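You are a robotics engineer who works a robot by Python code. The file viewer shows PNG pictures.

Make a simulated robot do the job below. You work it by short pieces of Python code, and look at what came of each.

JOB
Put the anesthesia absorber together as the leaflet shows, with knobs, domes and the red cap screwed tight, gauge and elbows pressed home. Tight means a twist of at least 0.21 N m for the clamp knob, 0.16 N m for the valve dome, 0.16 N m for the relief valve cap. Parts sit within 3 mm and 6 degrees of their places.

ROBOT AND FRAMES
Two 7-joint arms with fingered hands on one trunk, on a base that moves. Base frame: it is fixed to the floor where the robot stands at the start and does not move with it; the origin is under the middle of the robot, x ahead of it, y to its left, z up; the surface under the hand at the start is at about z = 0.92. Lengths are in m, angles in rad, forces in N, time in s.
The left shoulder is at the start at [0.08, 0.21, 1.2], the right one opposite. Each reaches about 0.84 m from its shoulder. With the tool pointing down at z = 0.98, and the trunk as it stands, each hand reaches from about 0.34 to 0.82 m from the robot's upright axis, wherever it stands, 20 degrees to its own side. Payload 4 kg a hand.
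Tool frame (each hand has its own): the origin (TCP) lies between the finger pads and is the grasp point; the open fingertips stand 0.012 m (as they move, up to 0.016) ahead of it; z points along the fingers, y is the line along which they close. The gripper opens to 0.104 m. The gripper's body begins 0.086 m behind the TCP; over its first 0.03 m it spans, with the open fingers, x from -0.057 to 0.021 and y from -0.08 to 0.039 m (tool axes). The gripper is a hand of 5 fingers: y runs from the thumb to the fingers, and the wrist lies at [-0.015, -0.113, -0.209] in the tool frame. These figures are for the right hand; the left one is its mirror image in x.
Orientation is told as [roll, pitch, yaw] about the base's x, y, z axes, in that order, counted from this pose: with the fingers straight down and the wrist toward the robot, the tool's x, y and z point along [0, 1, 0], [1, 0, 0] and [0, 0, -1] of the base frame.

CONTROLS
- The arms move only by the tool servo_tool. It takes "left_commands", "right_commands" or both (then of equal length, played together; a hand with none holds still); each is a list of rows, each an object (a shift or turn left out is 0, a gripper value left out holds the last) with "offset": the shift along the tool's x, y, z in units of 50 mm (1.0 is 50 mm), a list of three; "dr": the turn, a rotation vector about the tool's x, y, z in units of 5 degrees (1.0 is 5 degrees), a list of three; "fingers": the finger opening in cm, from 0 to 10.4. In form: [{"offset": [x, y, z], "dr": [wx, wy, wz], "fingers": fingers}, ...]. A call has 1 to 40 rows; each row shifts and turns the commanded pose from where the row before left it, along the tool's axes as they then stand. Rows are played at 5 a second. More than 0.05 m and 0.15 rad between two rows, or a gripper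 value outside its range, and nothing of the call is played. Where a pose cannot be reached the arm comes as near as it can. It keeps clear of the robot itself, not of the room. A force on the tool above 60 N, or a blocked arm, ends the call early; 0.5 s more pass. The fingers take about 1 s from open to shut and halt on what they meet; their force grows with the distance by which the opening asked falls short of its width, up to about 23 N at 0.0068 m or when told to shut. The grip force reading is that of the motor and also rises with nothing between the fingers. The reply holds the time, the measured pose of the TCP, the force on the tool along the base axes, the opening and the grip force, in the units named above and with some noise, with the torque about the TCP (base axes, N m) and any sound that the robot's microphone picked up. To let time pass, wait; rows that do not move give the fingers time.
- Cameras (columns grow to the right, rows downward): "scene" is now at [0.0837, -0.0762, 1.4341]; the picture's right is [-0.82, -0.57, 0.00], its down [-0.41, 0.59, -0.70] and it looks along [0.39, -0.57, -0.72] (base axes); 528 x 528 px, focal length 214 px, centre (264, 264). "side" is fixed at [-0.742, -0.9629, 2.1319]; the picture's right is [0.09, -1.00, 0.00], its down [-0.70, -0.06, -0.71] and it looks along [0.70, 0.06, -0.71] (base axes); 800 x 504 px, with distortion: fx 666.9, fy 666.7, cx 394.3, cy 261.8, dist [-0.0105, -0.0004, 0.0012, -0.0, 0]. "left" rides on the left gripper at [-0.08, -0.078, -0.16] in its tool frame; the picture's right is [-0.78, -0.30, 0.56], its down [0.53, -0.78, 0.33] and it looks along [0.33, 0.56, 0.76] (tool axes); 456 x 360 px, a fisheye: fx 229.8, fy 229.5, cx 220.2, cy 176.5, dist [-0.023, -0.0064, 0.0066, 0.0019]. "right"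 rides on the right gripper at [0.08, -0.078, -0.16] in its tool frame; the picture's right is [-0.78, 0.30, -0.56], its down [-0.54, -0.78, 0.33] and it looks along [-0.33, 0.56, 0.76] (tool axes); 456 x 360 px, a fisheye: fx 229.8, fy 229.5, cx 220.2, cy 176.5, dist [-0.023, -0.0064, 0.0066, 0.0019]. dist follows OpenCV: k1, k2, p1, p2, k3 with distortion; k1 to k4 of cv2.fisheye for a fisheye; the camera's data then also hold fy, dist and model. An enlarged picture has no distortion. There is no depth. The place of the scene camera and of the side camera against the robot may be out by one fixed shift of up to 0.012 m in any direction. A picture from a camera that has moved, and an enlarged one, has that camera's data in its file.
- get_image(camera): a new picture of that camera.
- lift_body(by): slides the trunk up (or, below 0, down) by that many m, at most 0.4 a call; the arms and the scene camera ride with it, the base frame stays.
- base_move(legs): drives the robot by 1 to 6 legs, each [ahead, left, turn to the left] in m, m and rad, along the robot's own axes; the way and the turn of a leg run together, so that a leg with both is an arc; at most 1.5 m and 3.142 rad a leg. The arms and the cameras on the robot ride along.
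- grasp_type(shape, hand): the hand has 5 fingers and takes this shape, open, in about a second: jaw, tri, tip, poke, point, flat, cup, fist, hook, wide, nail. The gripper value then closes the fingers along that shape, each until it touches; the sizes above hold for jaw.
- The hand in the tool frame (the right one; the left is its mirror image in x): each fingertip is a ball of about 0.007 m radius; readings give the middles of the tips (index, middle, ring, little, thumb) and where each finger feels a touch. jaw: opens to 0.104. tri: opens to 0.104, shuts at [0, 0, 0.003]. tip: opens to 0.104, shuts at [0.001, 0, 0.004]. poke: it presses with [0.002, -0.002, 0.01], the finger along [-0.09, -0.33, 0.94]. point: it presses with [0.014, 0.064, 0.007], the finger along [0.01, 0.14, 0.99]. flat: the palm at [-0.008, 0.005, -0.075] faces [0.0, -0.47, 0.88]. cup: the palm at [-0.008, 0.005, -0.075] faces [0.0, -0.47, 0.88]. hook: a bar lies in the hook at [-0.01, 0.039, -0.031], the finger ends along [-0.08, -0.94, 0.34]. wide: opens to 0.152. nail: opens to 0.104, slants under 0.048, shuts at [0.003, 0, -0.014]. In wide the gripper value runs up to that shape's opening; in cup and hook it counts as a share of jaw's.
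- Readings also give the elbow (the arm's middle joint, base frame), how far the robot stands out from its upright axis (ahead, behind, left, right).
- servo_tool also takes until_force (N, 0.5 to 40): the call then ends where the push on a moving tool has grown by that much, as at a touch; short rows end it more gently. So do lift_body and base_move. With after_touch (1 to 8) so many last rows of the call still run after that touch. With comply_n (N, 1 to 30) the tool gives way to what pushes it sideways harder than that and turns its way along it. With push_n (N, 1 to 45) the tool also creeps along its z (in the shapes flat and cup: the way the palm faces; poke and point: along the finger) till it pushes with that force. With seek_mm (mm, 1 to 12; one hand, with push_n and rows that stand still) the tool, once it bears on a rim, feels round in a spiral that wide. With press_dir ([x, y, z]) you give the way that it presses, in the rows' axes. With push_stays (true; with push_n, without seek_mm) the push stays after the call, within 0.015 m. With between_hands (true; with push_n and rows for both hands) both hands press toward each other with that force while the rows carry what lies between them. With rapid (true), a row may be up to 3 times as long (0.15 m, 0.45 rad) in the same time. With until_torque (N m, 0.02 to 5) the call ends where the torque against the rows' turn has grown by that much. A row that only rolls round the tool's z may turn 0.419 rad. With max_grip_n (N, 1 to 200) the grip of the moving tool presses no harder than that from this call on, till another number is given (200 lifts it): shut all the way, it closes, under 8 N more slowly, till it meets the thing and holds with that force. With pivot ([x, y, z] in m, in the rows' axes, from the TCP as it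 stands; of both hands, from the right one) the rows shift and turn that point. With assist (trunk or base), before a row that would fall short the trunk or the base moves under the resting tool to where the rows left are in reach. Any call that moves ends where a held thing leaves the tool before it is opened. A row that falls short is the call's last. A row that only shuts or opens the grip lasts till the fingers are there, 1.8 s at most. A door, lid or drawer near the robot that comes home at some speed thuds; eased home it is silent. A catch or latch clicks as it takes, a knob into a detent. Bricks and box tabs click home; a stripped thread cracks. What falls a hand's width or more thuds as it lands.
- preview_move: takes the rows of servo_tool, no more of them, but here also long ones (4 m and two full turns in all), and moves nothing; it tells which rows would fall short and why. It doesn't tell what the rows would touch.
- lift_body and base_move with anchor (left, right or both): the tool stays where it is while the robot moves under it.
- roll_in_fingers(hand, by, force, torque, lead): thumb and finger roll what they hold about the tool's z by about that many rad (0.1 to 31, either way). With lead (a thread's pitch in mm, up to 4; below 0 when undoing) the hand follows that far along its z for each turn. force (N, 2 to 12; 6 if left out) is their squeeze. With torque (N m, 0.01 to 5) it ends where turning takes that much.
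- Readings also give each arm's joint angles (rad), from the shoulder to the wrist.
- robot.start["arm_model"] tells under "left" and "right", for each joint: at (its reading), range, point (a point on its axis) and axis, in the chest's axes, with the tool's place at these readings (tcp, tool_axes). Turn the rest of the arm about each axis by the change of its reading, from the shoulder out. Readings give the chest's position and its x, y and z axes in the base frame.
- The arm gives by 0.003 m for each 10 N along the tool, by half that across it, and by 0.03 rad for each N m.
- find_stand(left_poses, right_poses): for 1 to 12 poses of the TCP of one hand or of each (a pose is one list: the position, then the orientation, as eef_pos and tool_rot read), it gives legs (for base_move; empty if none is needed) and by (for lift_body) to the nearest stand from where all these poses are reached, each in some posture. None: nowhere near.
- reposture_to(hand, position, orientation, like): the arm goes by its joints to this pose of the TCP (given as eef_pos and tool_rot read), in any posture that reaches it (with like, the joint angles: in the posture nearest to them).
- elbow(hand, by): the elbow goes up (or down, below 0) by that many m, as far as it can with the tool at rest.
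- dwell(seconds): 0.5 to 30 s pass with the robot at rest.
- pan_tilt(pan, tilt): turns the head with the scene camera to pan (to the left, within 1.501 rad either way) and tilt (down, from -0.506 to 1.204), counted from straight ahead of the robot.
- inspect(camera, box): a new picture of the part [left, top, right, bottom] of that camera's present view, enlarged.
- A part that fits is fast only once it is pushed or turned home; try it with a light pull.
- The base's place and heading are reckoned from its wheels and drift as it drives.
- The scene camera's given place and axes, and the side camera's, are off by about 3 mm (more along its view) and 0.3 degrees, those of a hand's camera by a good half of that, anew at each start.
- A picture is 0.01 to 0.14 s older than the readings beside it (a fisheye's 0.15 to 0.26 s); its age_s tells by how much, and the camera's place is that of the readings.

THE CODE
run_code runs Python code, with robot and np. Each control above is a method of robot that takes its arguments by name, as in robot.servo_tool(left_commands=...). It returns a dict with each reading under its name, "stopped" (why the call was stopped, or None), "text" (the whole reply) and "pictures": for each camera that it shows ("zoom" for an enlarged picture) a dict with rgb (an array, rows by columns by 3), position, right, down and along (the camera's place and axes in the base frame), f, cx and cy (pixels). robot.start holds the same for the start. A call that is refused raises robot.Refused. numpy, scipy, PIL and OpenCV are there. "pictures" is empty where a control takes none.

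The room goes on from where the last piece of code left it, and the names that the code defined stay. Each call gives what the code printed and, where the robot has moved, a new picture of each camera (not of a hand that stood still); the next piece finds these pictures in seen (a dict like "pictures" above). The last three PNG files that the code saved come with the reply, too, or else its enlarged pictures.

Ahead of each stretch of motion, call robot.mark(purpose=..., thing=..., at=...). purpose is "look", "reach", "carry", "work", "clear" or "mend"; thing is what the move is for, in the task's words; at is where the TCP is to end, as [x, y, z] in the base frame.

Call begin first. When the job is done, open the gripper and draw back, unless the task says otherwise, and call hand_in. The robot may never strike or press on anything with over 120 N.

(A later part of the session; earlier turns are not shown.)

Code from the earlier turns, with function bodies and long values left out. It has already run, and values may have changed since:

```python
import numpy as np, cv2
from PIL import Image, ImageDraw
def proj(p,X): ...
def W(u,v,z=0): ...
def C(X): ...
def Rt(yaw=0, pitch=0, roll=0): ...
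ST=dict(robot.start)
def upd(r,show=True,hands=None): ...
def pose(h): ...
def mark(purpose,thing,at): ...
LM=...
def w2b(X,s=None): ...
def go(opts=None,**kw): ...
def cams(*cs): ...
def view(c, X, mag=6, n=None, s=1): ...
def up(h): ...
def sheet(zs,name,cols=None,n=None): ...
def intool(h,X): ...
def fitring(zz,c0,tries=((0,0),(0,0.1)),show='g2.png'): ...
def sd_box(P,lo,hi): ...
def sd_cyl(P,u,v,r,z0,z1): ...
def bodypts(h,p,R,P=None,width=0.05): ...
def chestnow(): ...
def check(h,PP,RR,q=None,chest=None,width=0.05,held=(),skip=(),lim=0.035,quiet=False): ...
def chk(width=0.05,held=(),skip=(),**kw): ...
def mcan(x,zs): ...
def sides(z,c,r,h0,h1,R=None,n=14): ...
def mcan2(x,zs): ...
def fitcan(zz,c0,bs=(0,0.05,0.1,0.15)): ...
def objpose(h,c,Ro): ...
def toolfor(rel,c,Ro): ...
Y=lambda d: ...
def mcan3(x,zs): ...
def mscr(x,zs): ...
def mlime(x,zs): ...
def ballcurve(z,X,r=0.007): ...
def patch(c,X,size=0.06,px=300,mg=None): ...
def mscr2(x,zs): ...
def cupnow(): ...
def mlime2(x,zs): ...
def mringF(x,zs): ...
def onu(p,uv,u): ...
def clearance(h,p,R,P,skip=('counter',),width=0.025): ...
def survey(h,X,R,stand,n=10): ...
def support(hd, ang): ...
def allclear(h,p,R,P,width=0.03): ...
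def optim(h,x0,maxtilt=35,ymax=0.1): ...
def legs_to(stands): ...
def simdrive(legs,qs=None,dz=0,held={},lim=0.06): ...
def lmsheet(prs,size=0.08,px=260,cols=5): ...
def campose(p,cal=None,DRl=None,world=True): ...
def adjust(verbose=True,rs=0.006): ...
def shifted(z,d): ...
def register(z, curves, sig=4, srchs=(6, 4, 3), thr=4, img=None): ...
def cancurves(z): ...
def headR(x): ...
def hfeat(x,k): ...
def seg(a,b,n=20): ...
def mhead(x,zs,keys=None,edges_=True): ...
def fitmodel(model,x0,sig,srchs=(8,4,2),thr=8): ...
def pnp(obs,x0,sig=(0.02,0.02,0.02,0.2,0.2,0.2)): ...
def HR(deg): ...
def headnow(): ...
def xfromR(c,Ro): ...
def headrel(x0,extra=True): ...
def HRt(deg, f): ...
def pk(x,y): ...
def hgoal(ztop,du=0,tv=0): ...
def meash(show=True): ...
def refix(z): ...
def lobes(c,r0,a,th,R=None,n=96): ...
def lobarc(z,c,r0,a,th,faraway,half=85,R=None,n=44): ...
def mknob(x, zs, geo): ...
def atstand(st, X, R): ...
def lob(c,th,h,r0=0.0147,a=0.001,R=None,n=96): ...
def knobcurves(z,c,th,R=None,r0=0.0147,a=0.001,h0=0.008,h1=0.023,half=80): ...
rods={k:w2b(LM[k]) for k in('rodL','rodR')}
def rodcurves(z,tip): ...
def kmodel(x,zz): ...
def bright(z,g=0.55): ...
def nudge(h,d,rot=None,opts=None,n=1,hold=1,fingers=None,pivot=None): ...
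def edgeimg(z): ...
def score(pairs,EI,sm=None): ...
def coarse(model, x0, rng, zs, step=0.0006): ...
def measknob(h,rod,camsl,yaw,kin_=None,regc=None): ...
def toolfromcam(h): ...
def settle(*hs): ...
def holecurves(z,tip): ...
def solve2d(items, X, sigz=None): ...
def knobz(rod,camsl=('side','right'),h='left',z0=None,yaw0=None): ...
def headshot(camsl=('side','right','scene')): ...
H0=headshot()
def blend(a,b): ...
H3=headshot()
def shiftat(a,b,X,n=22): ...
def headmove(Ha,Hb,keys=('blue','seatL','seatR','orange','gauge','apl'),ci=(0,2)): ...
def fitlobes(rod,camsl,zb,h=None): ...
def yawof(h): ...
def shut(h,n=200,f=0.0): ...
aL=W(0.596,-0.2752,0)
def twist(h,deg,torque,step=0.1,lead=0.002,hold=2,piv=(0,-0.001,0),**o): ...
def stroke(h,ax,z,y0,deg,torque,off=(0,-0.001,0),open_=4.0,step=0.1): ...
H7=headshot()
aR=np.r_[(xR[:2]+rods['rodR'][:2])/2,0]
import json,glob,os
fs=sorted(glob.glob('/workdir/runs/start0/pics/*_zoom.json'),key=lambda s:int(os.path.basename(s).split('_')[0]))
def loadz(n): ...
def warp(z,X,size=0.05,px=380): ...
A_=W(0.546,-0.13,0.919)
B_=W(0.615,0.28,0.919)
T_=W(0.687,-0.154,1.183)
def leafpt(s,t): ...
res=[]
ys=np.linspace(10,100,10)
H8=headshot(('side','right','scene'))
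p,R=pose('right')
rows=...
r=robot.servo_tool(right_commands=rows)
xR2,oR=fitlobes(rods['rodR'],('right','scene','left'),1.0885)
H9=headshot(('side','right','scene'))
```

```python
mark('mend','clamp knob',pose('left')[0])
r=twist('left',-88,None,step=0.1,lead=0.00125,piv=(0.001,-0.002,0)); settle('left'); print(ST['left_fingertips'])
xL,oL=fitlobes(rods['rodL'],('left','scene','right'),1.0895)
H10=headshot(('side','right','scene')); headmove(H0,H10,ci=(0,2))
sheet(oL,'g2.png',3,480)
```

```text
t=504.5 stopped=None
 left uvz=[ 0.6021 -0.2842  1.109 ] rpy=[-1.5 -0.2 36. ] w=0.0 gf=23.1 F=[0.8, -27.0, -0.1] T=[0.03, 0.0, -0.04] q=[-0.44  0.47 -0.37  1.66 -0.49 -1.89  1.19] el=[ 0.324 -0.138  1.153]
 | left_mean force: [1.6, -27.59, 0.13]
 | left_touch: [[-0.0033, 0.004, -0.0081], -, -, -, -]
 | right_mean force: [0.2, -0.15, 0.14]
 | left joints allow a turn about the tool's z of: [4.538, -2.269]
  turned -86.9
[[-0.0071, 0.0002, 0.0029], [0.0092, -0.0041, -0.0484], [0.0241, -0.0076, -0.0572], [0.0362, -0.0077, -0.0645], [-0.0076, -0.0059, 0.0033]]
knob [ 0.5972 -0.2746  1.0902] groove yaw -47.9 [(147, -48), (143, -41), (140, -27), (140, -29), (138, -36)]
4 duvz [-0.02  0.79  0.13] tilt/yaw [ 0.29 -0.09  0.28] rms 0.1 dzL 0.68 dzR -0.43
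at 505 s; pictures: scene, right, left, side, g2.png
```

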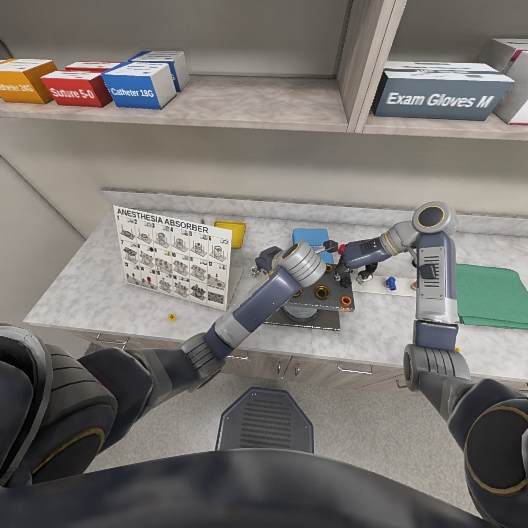

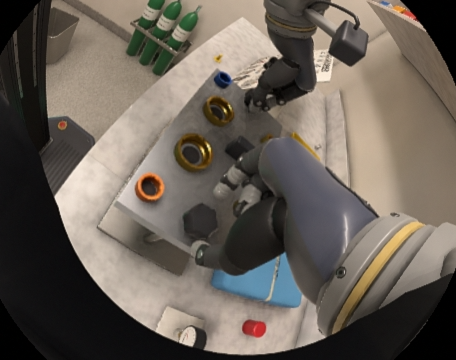

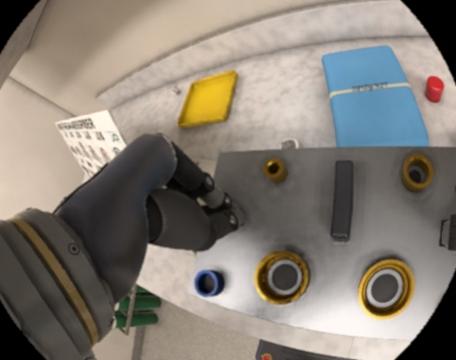

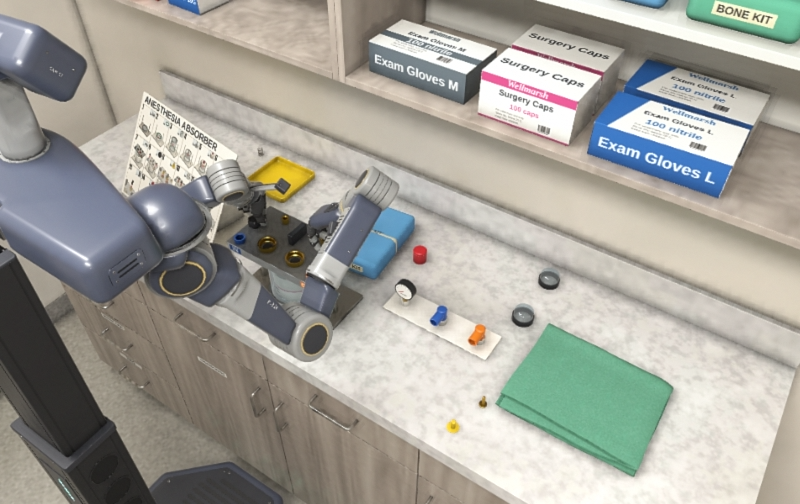

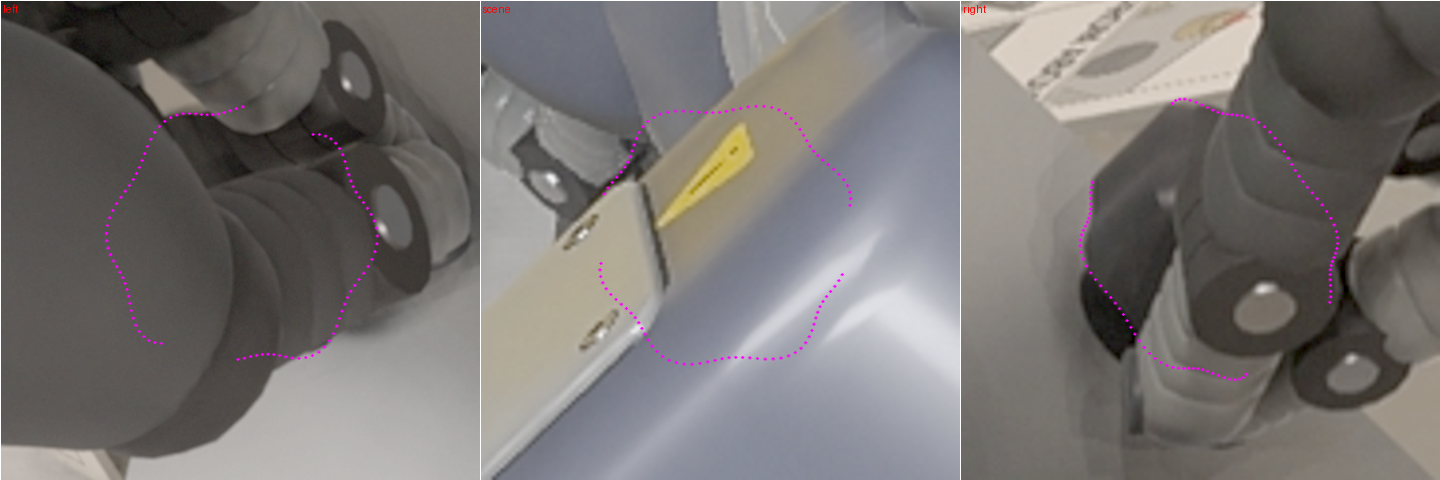

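```python
p,R=pose('left'); d=np.array([1.6,-27.6,0]); d/=np.linalg.norm(d)
mark('mend','clamp knob',p+up(0.03))
rows=[{'offset':[float(a) for a in R.T@(d*0.007)/0.05]},{'offset':[float(a) for a in R.T@(d*0.006+up(0.002))/0.05]},{'offset':[float(a) for a in R.T@up(0.012)/0.05]},{'offset':[float(a) for a in R.T@up(0.016)/0.05]},{'offset':[0,0,0]},{'offset':[0,0,0]}]
r=robot.servo_tool(left_commands=rows); upd(r); settle()
xL,oL=fitlobes(rods['rodL'],('left','side','right'),1.0895)
H10=headshot(('side','right','scene')); headmove(H0,H10,ci=(0,))
xR2,oR=fitlobes(rods['rodR'],('right','scene'),1.0885)
sheet(oL+oR,'g2.png',3,480)
sheet([blend(a,b) for a,b in zip(H9,H10)],'g3.png',3,520)
```

```text
t=505.5 stopped=stopped in row 2 (left hand): the held thing left the tool; the commanded pose is now the measured one
 left uvz=[ 0.6048 -0.2863  1.1075] rpy=[-2.4 -0.5 36. ] w=0.0 gf=22.8 F=[1.3, -6.8, -3.3] T=[-0.05, 0.01, -0.05] q=[-0.45  0.48 -0.37  1.63 -0.49 -1.87  1.2 ] el=[ 0.329 -0.143  1.156]
 right uvz=[ 0.6038 -0.4872  1.127 ] rpy=[ 0.  -0.2 95. ] w=0.0449 gf=0.0 F=[0.5, -0.1, -0.2] T=[0.04, -0.02, -0.03] q=[ 0.57  0.65 -0.49  1.49  1.05 -1.98 -1.3 ] el=[ 0.368 -0.613  1.18 ]
 | left joints allow a turn about the tool's z of: [4.538, -2.269]
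knob [ 0.5957 -0.2741  1.0898] groove yaw -51.0 [(146, -51), (141, -49), (133, -56), (131, -11), (129, -37)]
2 duvz [-0.34  0.51  0.24] tilt/yaw [0.22 0.16 0.24] rms 0.0 dzL 0.65 dzR -0.17
knob [ 0.6038 -0.4901  1.0878] groove yaw -25.9 [(139, -26), (138, -24), (138, -27), (126, -30), (113, -13)]
at 506 s; pictures: scene, side, g2.png, g3.png
```

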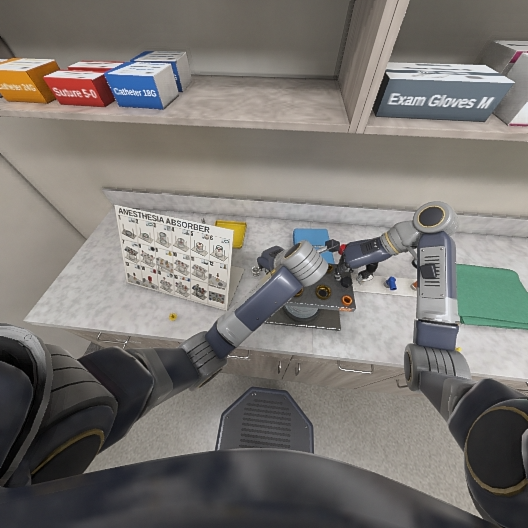

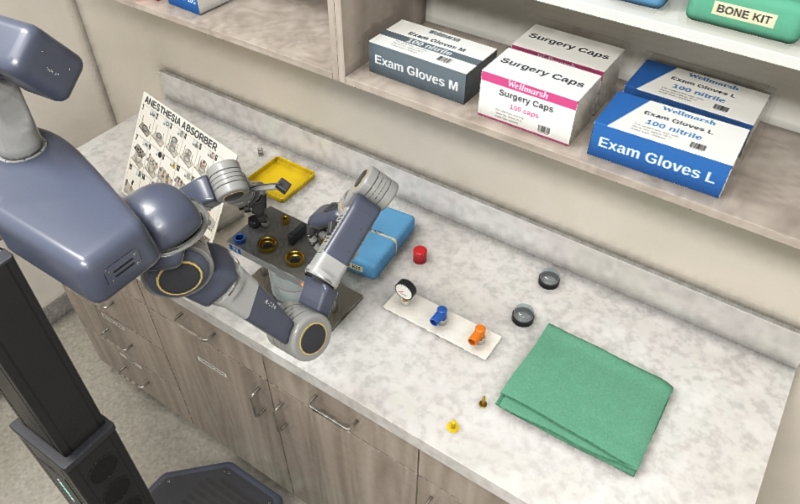

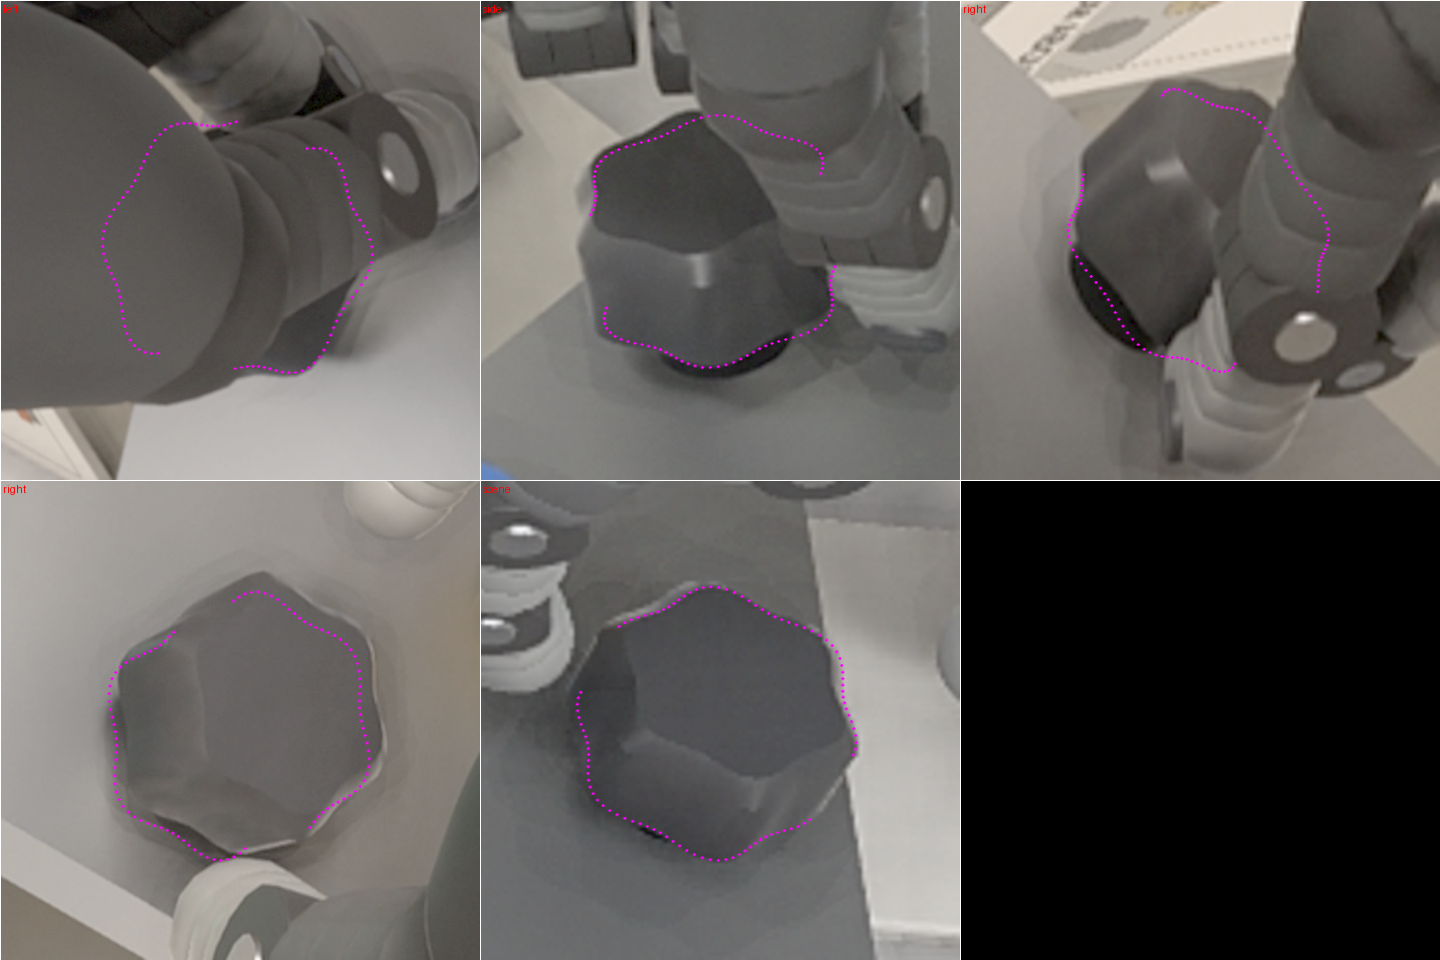

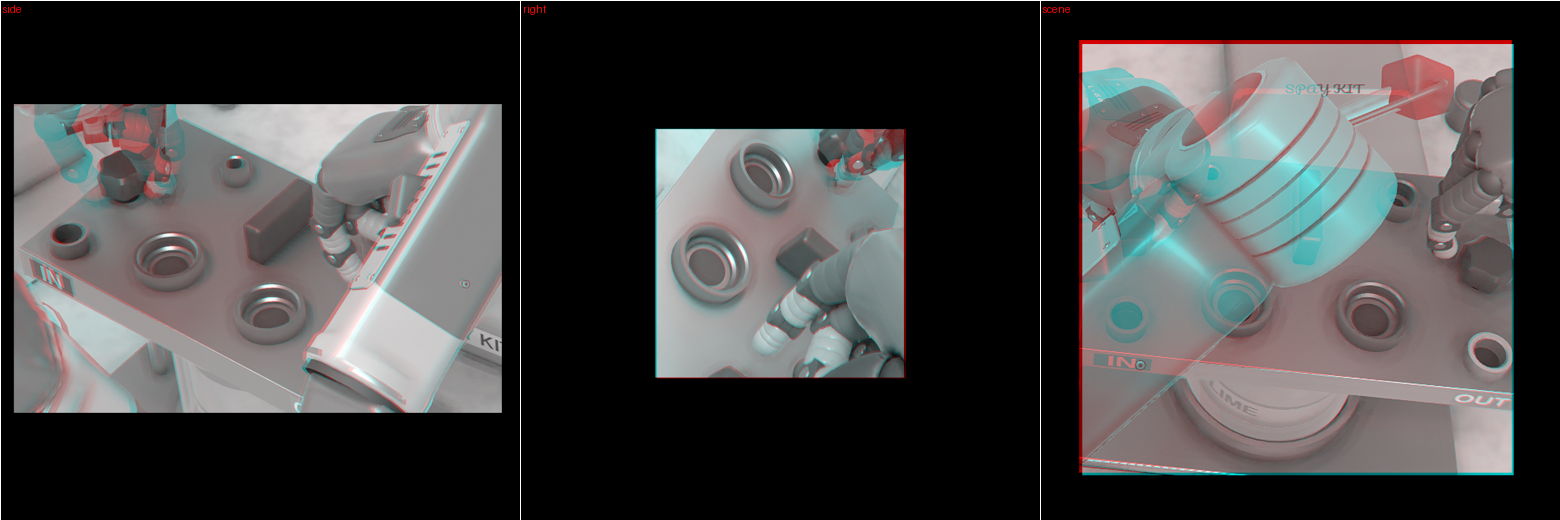

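```python
p,R=pose('left')
tgt=aL+up(1.135)
pr,Rr=pose('right')
go(left=[(p+d*0.004+up(0.004),R),(p+d*0.004+up(0.022),Rt(30)),(tgt,Rt(8))],right=[(aR+up(1.135),Rt(40))],v=0.015,w=0.14,rad=0.01)
upd(robot.grasp_type(shape='tri',hand='left'),hands=['left']); upd(robot.grasp_type(shape='tri',hand='right'),hands=['right'])
settle(); print(ST['left_fingertips'],ST['right_fingertips'])
xL,oL=fitlobes(rods['rodL'],('left','side','scene'),1.0895)
xR2,oR=fitlobes(rods['rodR'],('right','scene','side'),1.0885)
H10=headshot(('side','right','scene')); headmove(H0,H10,ci=(0,2))
sheet(oL+oR,'g2.png',3,480)
```

```text
t=509.2 stopped=None
 left uvz=[ 0.5916 -0.2719  1.1356] rpy=[0.3 0.3 8.1] w=0.0 gf=22.9 F=[-0.3, -0.1, -0.2] T=[0.0, 0.0, 0.0] q=[-0.3   0.41 -0.39  1.86 -0.3  -1.76  0.66] el=[ 0.313 -0.121  1.146]
 right uvz=[ 0.6027 -0.4916  1.1343] rpy=[-0.1 -0.2 40.1] w=0.0449 gf=0.0 F=[0.4, 0.1, 0.2] T=[0.0, 0.03, 0.0] q=[ 0.7   0.38 -0.56  1.93  0.64 -1.68 -0.52] el=[ 0.298 -0.587  1.144]
 | left joints allow a turn about the tool's z of: [4.014, -0.524]
 | right joints allow a turn about the tool's z of: [1.571, -3.142]
   left err uvz mm [-4.4  3.3  0.6] deg [0.24 0.32 0.14]
   right err uvz mm [-0.2 -1.3 -0.7] deg [ 0.1  -0.21  0.11]
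t=510.5 stopped=None
 left uvz=[ 0.5916 -0.2719  1.1356] rpy=[0.3 0.3 8.1] w=0.0978 gf=0.0 F=[0.2, 0.8, 0.5] T=[-0.01, 0.03, -0.01] q=[-0.3   0.41 -0.39  1.86 -0.3  -1.76  0.66] el=[ 0.313 -0.121  1.146]
t=511.8 stopped=None
 right uvz=[ 0.6028 -0.4915  1.1343] rpy=[-0.1 -0.2 40.1] w=0.0934 gf=0.1 F=[-0.6, 0.2, 0.5] T=[0.0, 0.02, 0.0] q=[ 0.7   0.38 -0.56  1.93  0.64 -1.68 -0.52] el=[ 0.298 -0.587  1.144]
[[-0.009, 0.0567, 0.0036], [0.0092, 0.0587, 0.0041], [0.0249, -0.0071, -0.0542], [0.0356, -0.0086, -0.062], [0.0008, -0.0595, 0.0012]] [[0.0076, 0.0567, 0.0034], [-0.0086, 0.0517, 0.0046], [-0.0258, -0.0068, -0.0548], [-0.0354, -0.0072, -0.0621], [0.0004, -0.0586, 0.0014]]
knob [ 0.5947 -0.2755  1.0914] groove yaw -49.4 [(169, -49), (161, -44), (159, -53), (151, -40), (148, -58)]
knob [ 0.6034 -0.4897  1.089 ] groove yaw -28.1 [(182, -28), (175, -26), (167, -17), (166, -32), (159, -36)]
3 duvz [ 0.21  1.01 -0.57] tilt/yaw [0.56 0.3  0.52] rms 0.02 dzL 0.47 dzR -1.62
at 527 s; pictures: scene, right, left, side, g2.png
```

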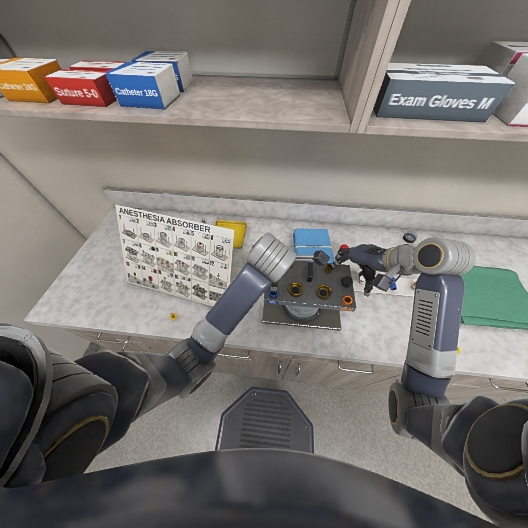

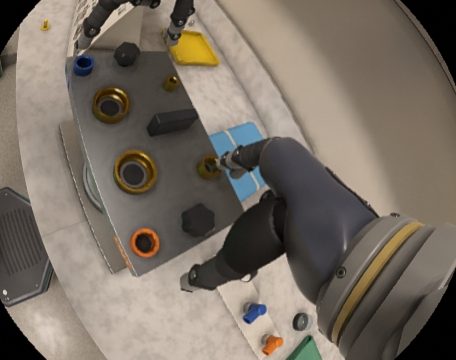

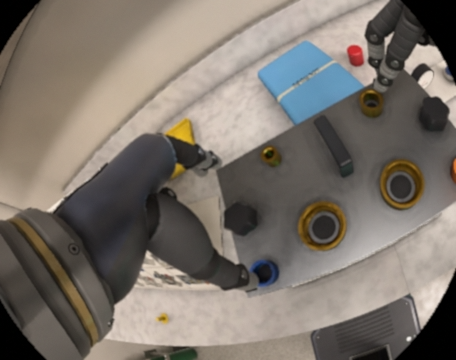

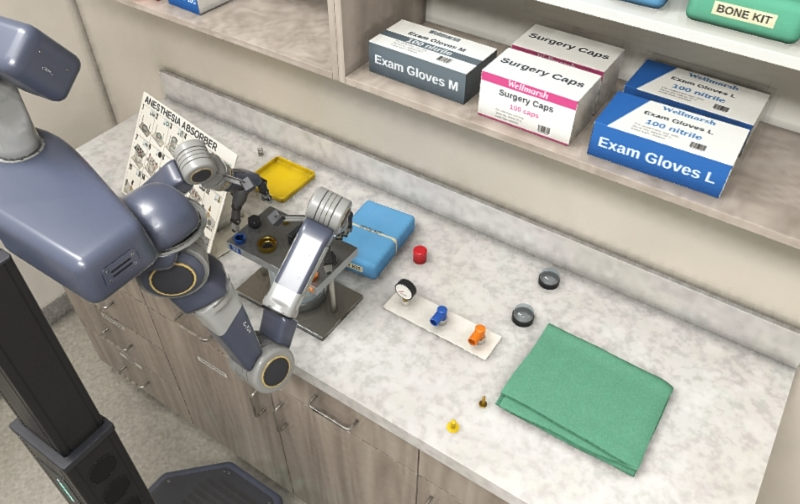

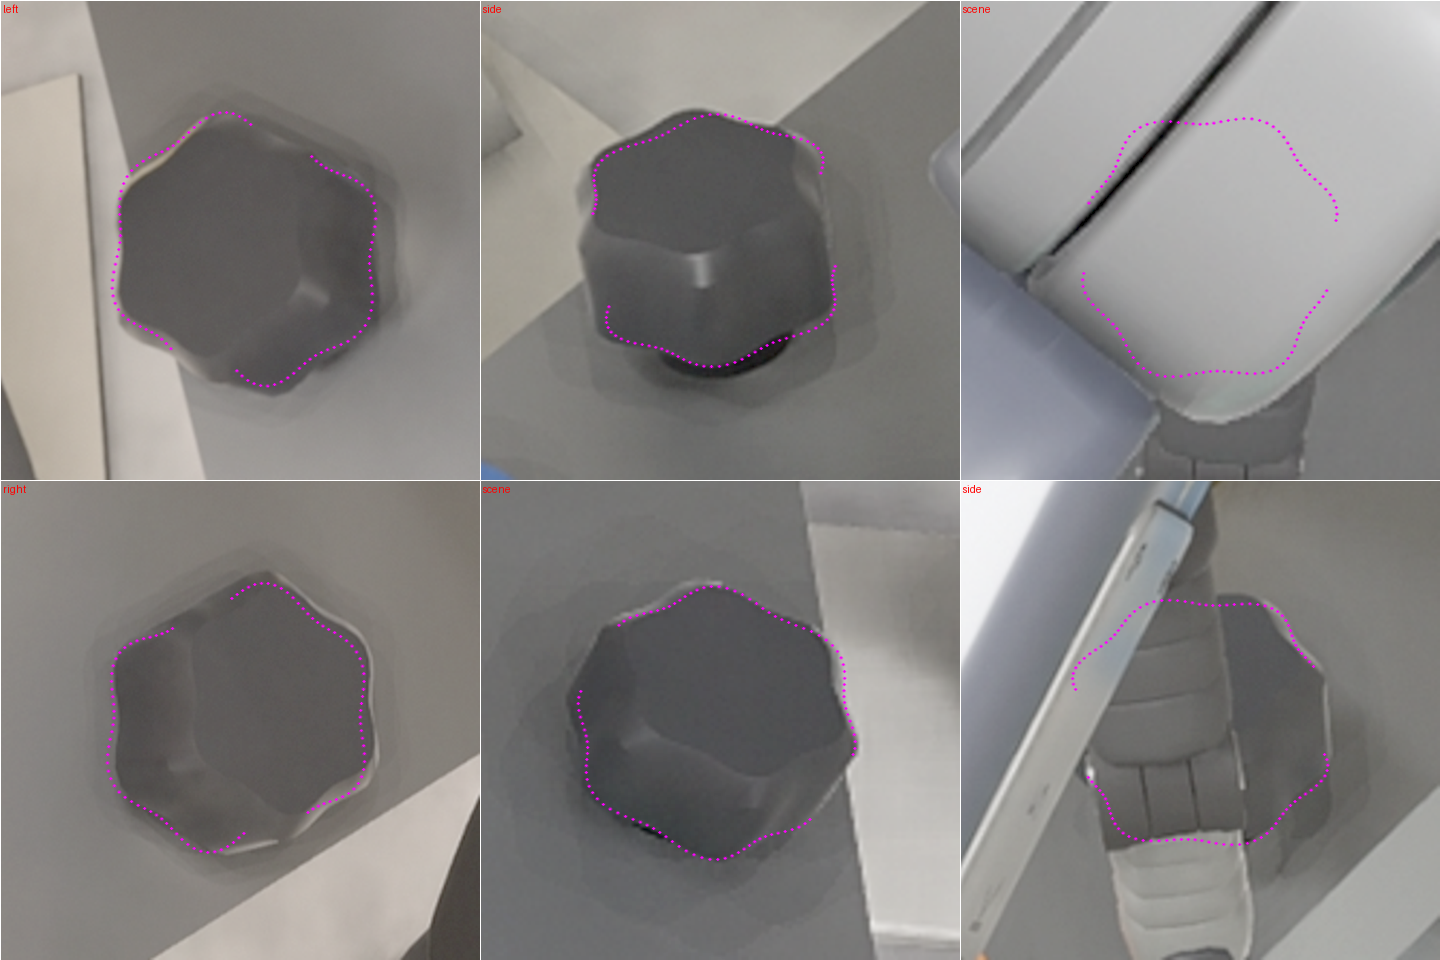

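```python
def lateral(h,r):
    f=np.array(r[h+'_mean force']); return pose(h)[1].T@f
aR=W(0.6031,-0.4897,0); aL=W(0.5948,-0.2748,0)
Rg=Rt(34); pg=aR+up(1.1055)-Rg@np.array([0,-0.0005,0])
mark('mend','clamp knob',pg)
r=robot.servo_tool(right_commands=[{'fingers':4.2}]); upd(r,show=False); settle('right')
go(right=[(pg,Rg)],v=0.015,hold=1); settle('right')
xR2,oR=fitlobes(rods['rodR'],('right',),1.0885)
print(intool('right',xR2[:3]),ST['right_fingertips'])
sheet(oR,'g2.png',1,480)
```

```text
t=531.8 stopped=None
 right uvz=[ 0.6025 -0.4888  1.1053] rpy=[ 0.1  0.2 33.7] w=0.04 gf=0.0 F=[-0.6, 0.2, 0.5] T=[0.0, -0.01, -0.04] q=[ 0.7   0.28 -0.58  1.92  0.52 -1.58 -0.48] el=[ 0.274 -0.568  1.137]
 | right joints allow a turn about the tool's z of: [1.571, -3.142]
   right err uvz mm [-1.   0.6 -0.2] deg [-0.03  0.25 -0.31]
knob [ 0.6033 -0.4901  1.0884] groove yaw -25.8 [(61, -26), (60, -20), (59, -22), (59, -63), (58, -33)]
[-0.0008 -0.0012  0.0175] [[0.0091, 0.028, 0.0035], [-0.0081, 0.0271, 0.0039], [-0.0258, -0.0068, -0.0548], [-0.0354, -0.0072, -0.0621], [0.0004, -0.0289, 0.0022]]
at 534 s; pictures: scene, right, side, g2.png
```

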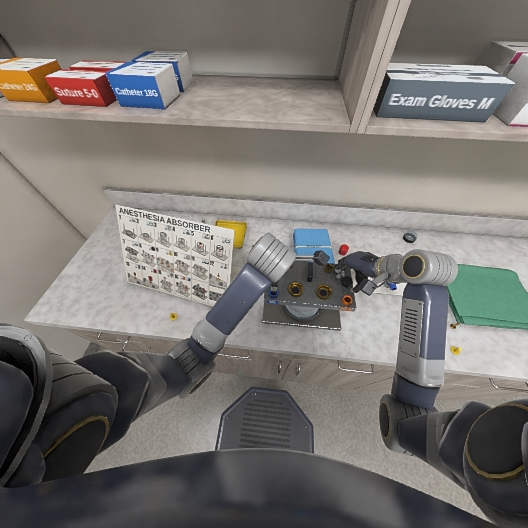

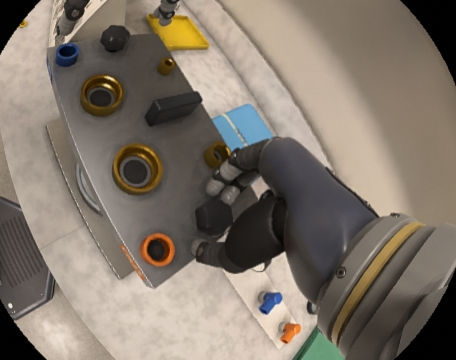

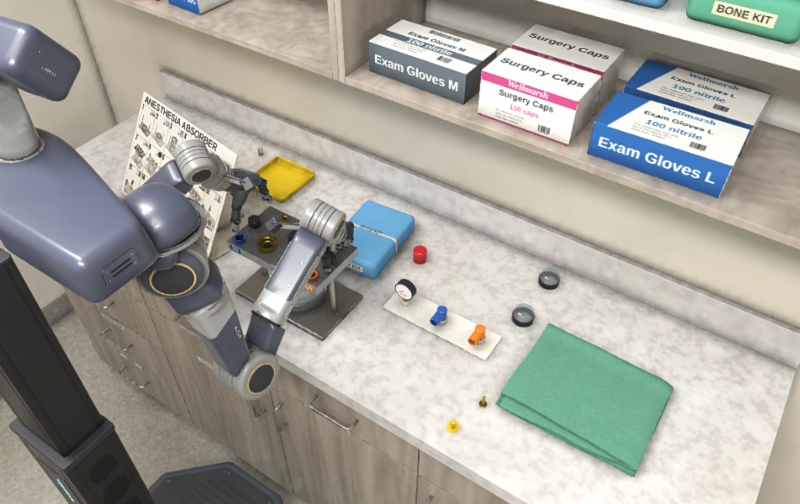

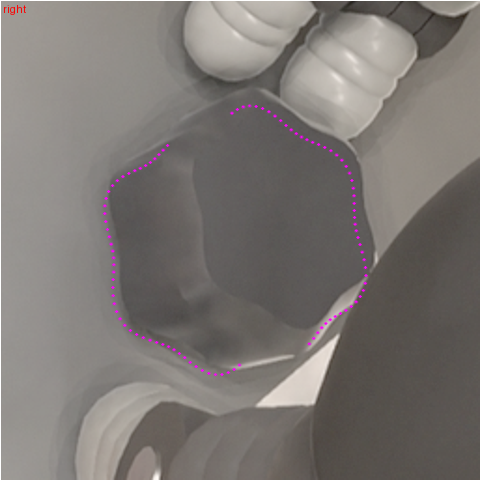

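```python
r=robot.servo_tool(right_commands=[{'offset':[-0.026,0,0]},{'fingers':0.0},{'offset':[0,0,0]},{'offset':[0,0,0]}],max_grip_n=200); upd(r,hands=['right']); print(ST['right_fingertips'],lateral('right',r))
r=twist('right',-28,0.6,step=0.06,lead=0.00125,piv=(0.0005,-0.0005,0)); settle('right'); print(ST['right_fingertips'])
xR2,oR=fitlobes(rods['rodR'],('right','left'),1.0885)
sheet(oR,'g2.png',2,480)
```

```text
t=538.2 stopped=None
 right uvz=[ 0.6035 -0.4908  1.1038] rpy=[ 0.1  0.2 33.7] w=0.0224 gf=15.8 F=[0.1, -1.6, -1.2] T=[-0.02, -0.01, 0.02] q=[ 0.7   0.28 -0.58  1.92  0.52 -1.58 -0.48] el=[ 0.274 -0.568  1.137]
 | left_mean force: [0.1, -0.08, -0.11]
 | right_mean force: [-0.24, -1.09, 0.14]
 | right_touch: [[0.0085, 0.0143, 0.004], [-0.0051, 0.0152, 0.0042], -, -, [0.0012, -0.0149, 0.0036]]
 | right joints allow a turn about the tool's z of: [1.571, -3.142]
[[0.0086, 0.0189, 0.0039], [-0.0089, 0.0183, 0.004], [-0.0248, -0.0066, -0.0629], [-0.0364, -0.0074, -0.0687], [-0.0002, -0.0205, 0.0027]] [-1.068  -0.3237 -0.1408]
t=542.4 stopped=None
 right uvz=[ 0.6095 -0.4897  1.1041] rpy=[-0.1 -0.3 61.5] w=0.0155 gf=23.2 F=[14.6, -7.1, -0.5] T=[0.26, 0.0, 0.02] q=[ 0.74  0.44 -0.6   1.72  0.85 -1.7  -0.89] el=[ 0.31  -0.603  1.153]
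 | left_mean force: [0.0, 0.26, 0.05]
 | right_mean force: [7.1, -4.93, -0.26]
 | right_touch: [[0.0094, 0.0127, 0.0036], [-0.007, 0.0078, 0.0022], -, -, [-0.0087, -0.0063, -0.0093]]
 | right joints allow a turn about the tool's z of: [2.094, -2.793]
  turned -27.8
[[0.0101, 0.0168, 0.0035], [-0.0102, 0.0099, 0.0021], [-0.025, -0.0046, -0.0652], [-0.037, -0.0055, -0.0702], [-0.0142, -0.0027, -0.0042]]
knob [ 0.604  -0.4906  1.0876] groove yaw -24.5 [(125, -25), (121, -28), (117, -21), (114, -33), (113, -36)]
at 546 s; pictures: scene, right, side, g2.png
```

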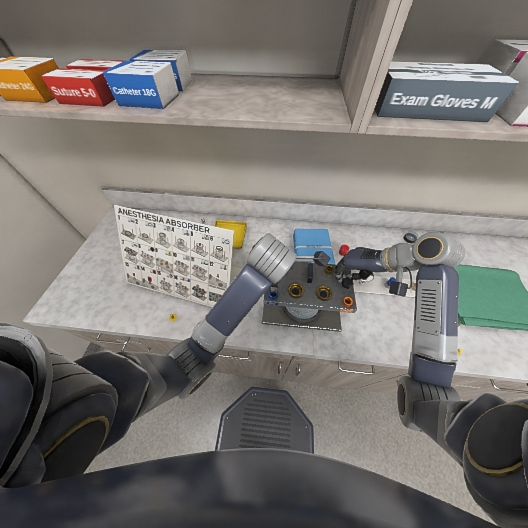

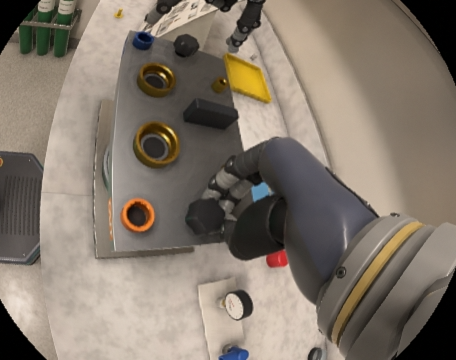

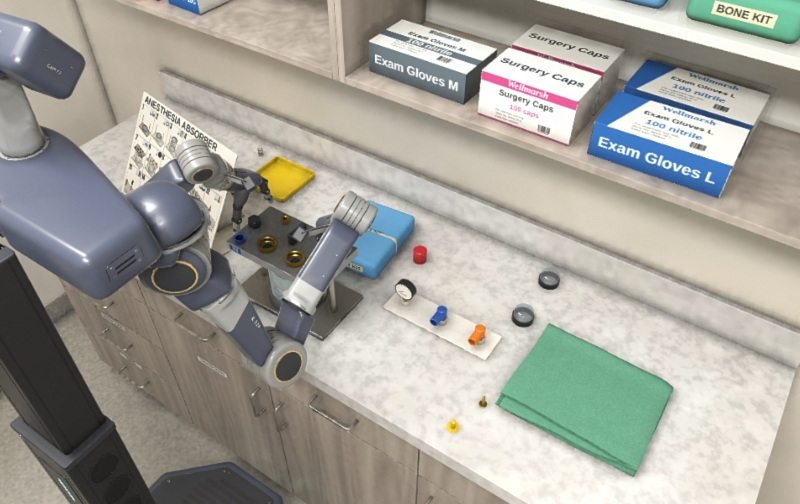

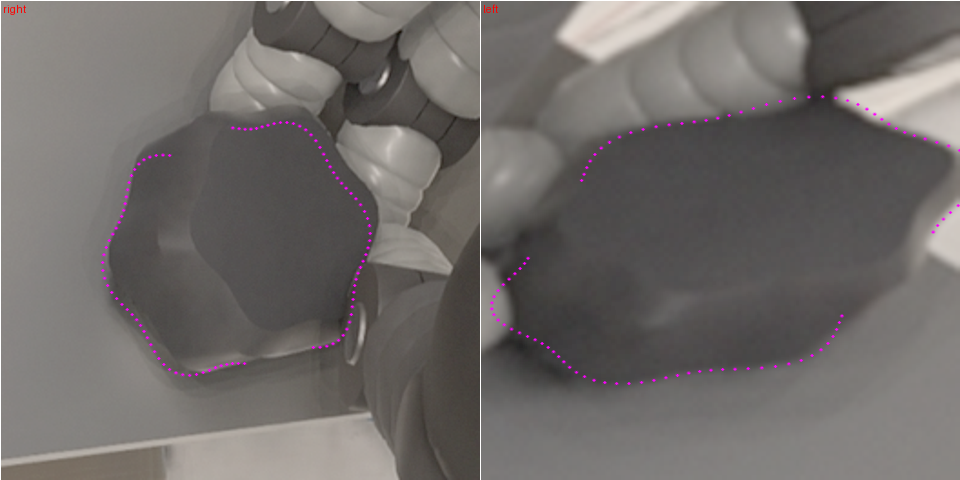

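```python
p,R=pose('right')
rows=[{'fingers':4.4},{'offset':[float(a) for a in R.T@up(0.012)/0.05]},{'offset':[float(a) for a in R.T@up(0.014)/0.05]},{'offset':[0,0,0]}]
r=robot.servo_tool(right_commands=rows); upd(r); settle()
cams()
X=w2b(W(0.5953,-0.3914,0.96))
sheet([bright(patch('scene',X+W(-0.03,0,0),0.17,780),0.7),bright(patch('side',X+W(-0.02,-0.02,0),0.17,780),0.7)],'g2.png',2,780)
```

```text
t=551.0 stopped=None
 left uvz=[ 0.5938 -0.2729  1.137 ] rpy=[0.4 0.3 8.1] w=0.0963 gf=0.1 F=[-0.2, 0.4, 0.6] T=[0.01, -0.01, 0.02] q=[-0.3   0.41 -0.39  1.86 -0.3  -1.76  0.66] el=[ 0.316 -0.117  1.146]
 right uvz=[ 0.6036 -0.4894  1.1304] rpy=[-0.1  0.3 61.7] w=0.0439 gf=0.1 F=[-1.1, 0.7, -0.8] T=[-0.01, 0.01, 0.0] q=[ 0.72  0.5  -0.58  1.76  0.88 -1.77 -0.82] el=[ 0.323 -0.608  1.159]
 | right joints allow a turn about the tool's z of: [1.92, -2.793]
at 556 s; pictures: scene, right, side, g2.png
```

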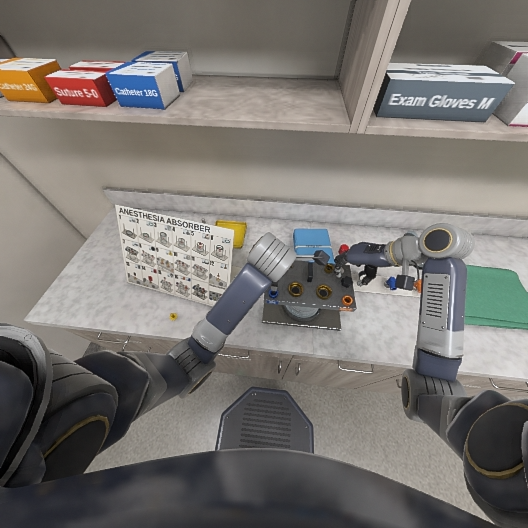

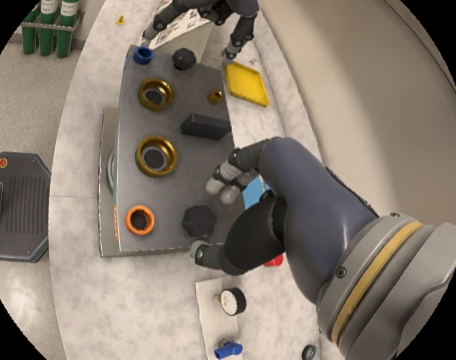

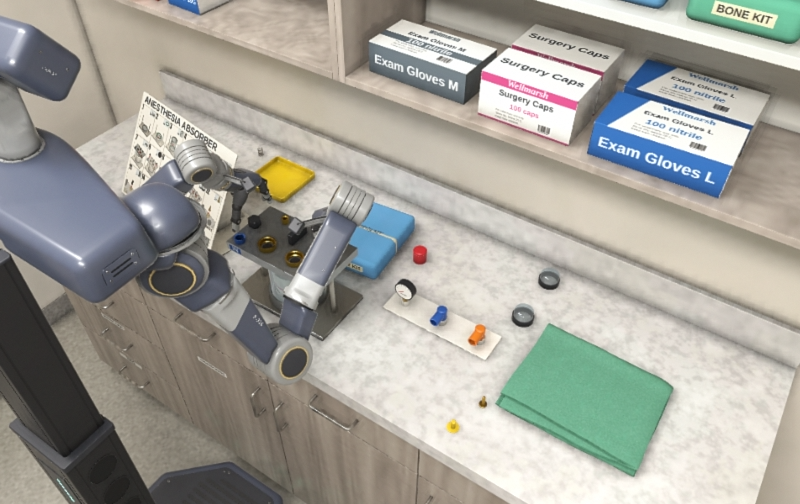

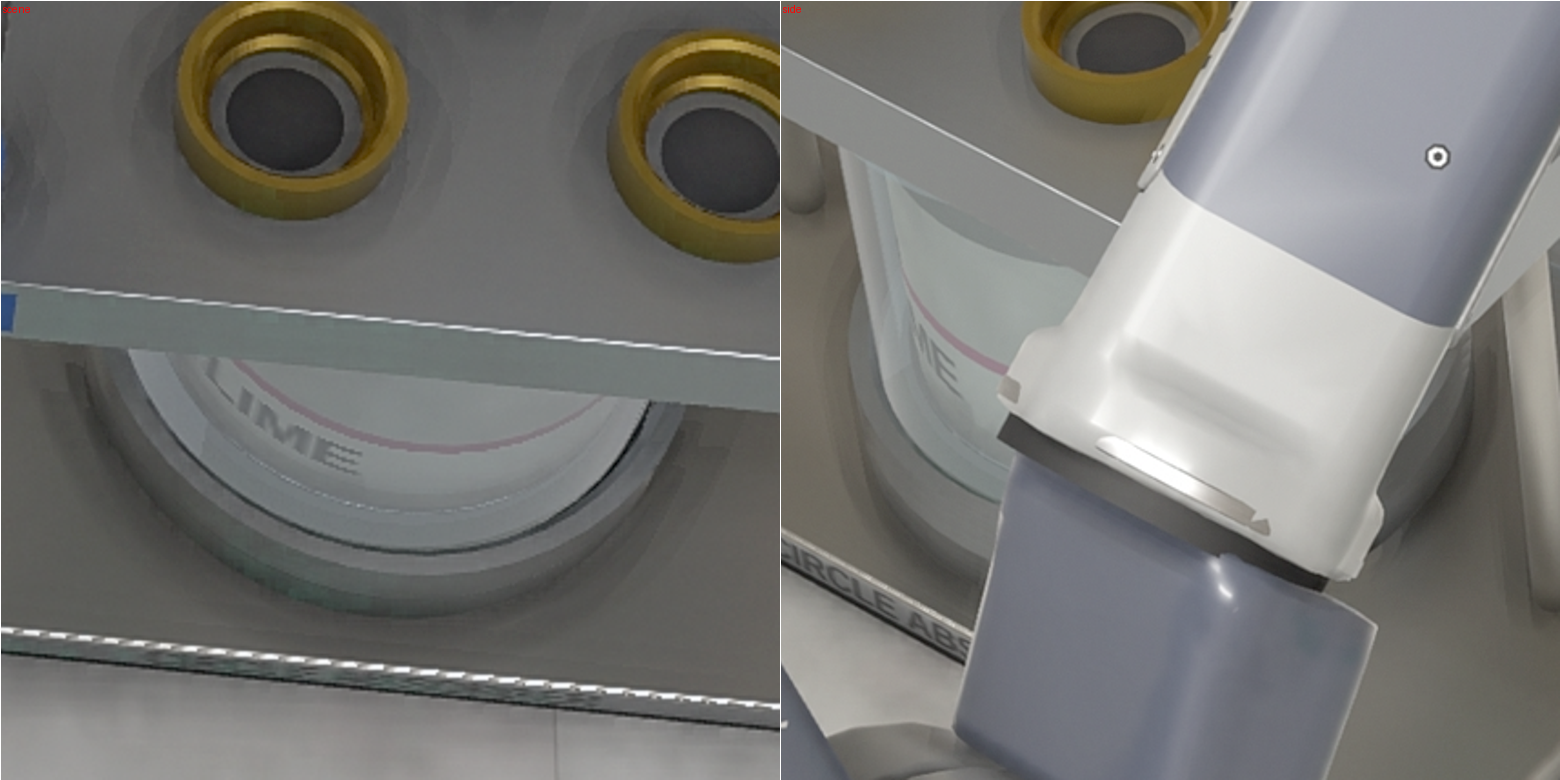

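```python
print(C(LM['FL']),C(LM['BL']),C(LM['BR']),[k for k in LM])
Xh=w2b(W(0.5953,-0.3914,1.02))
zsd=[view('side',Xh+W(0,-0.06,-0.03),4), view('scene',Xh,4.0), view('right',Xh+W(0,0.0,0.03),1.5), view('left',Xh+W(0,0.05,0.05),1.5)]
for i,z in enumerate(zsd): print(z['rgb'].shape)
M=Image.new('RGB',(1400,1000))
for z,o in zip(zsd,[(0,0),(820,0),(0,530),(500,530)]): M.paste(Image.fromarray(bright(z,0.7)['rgb']),o)
M.save('a.png')
sheet(H3,'g2.png',3,520)
```

```text
[ 0.5149 -0.259   0.9291] [ 0.6723 -0.2586  0.9291] [ 0.6737 -0.5259  0.9291] ['rodL', 'rodR', 'FL', 'BR', 'yB', 'red', 'BL', 'yA', 'cup', 'hub', 'stem', 'cage1', 'cage2', 'spring', 'ringB', 'lTL', 'lBL', 'lBR', 'lTR']
(506, 800, 3)
(528, 528, 3)
(456, 456, 3)
(456, 456, 3)
at 560 s; pictures: a.png, g2.png
```

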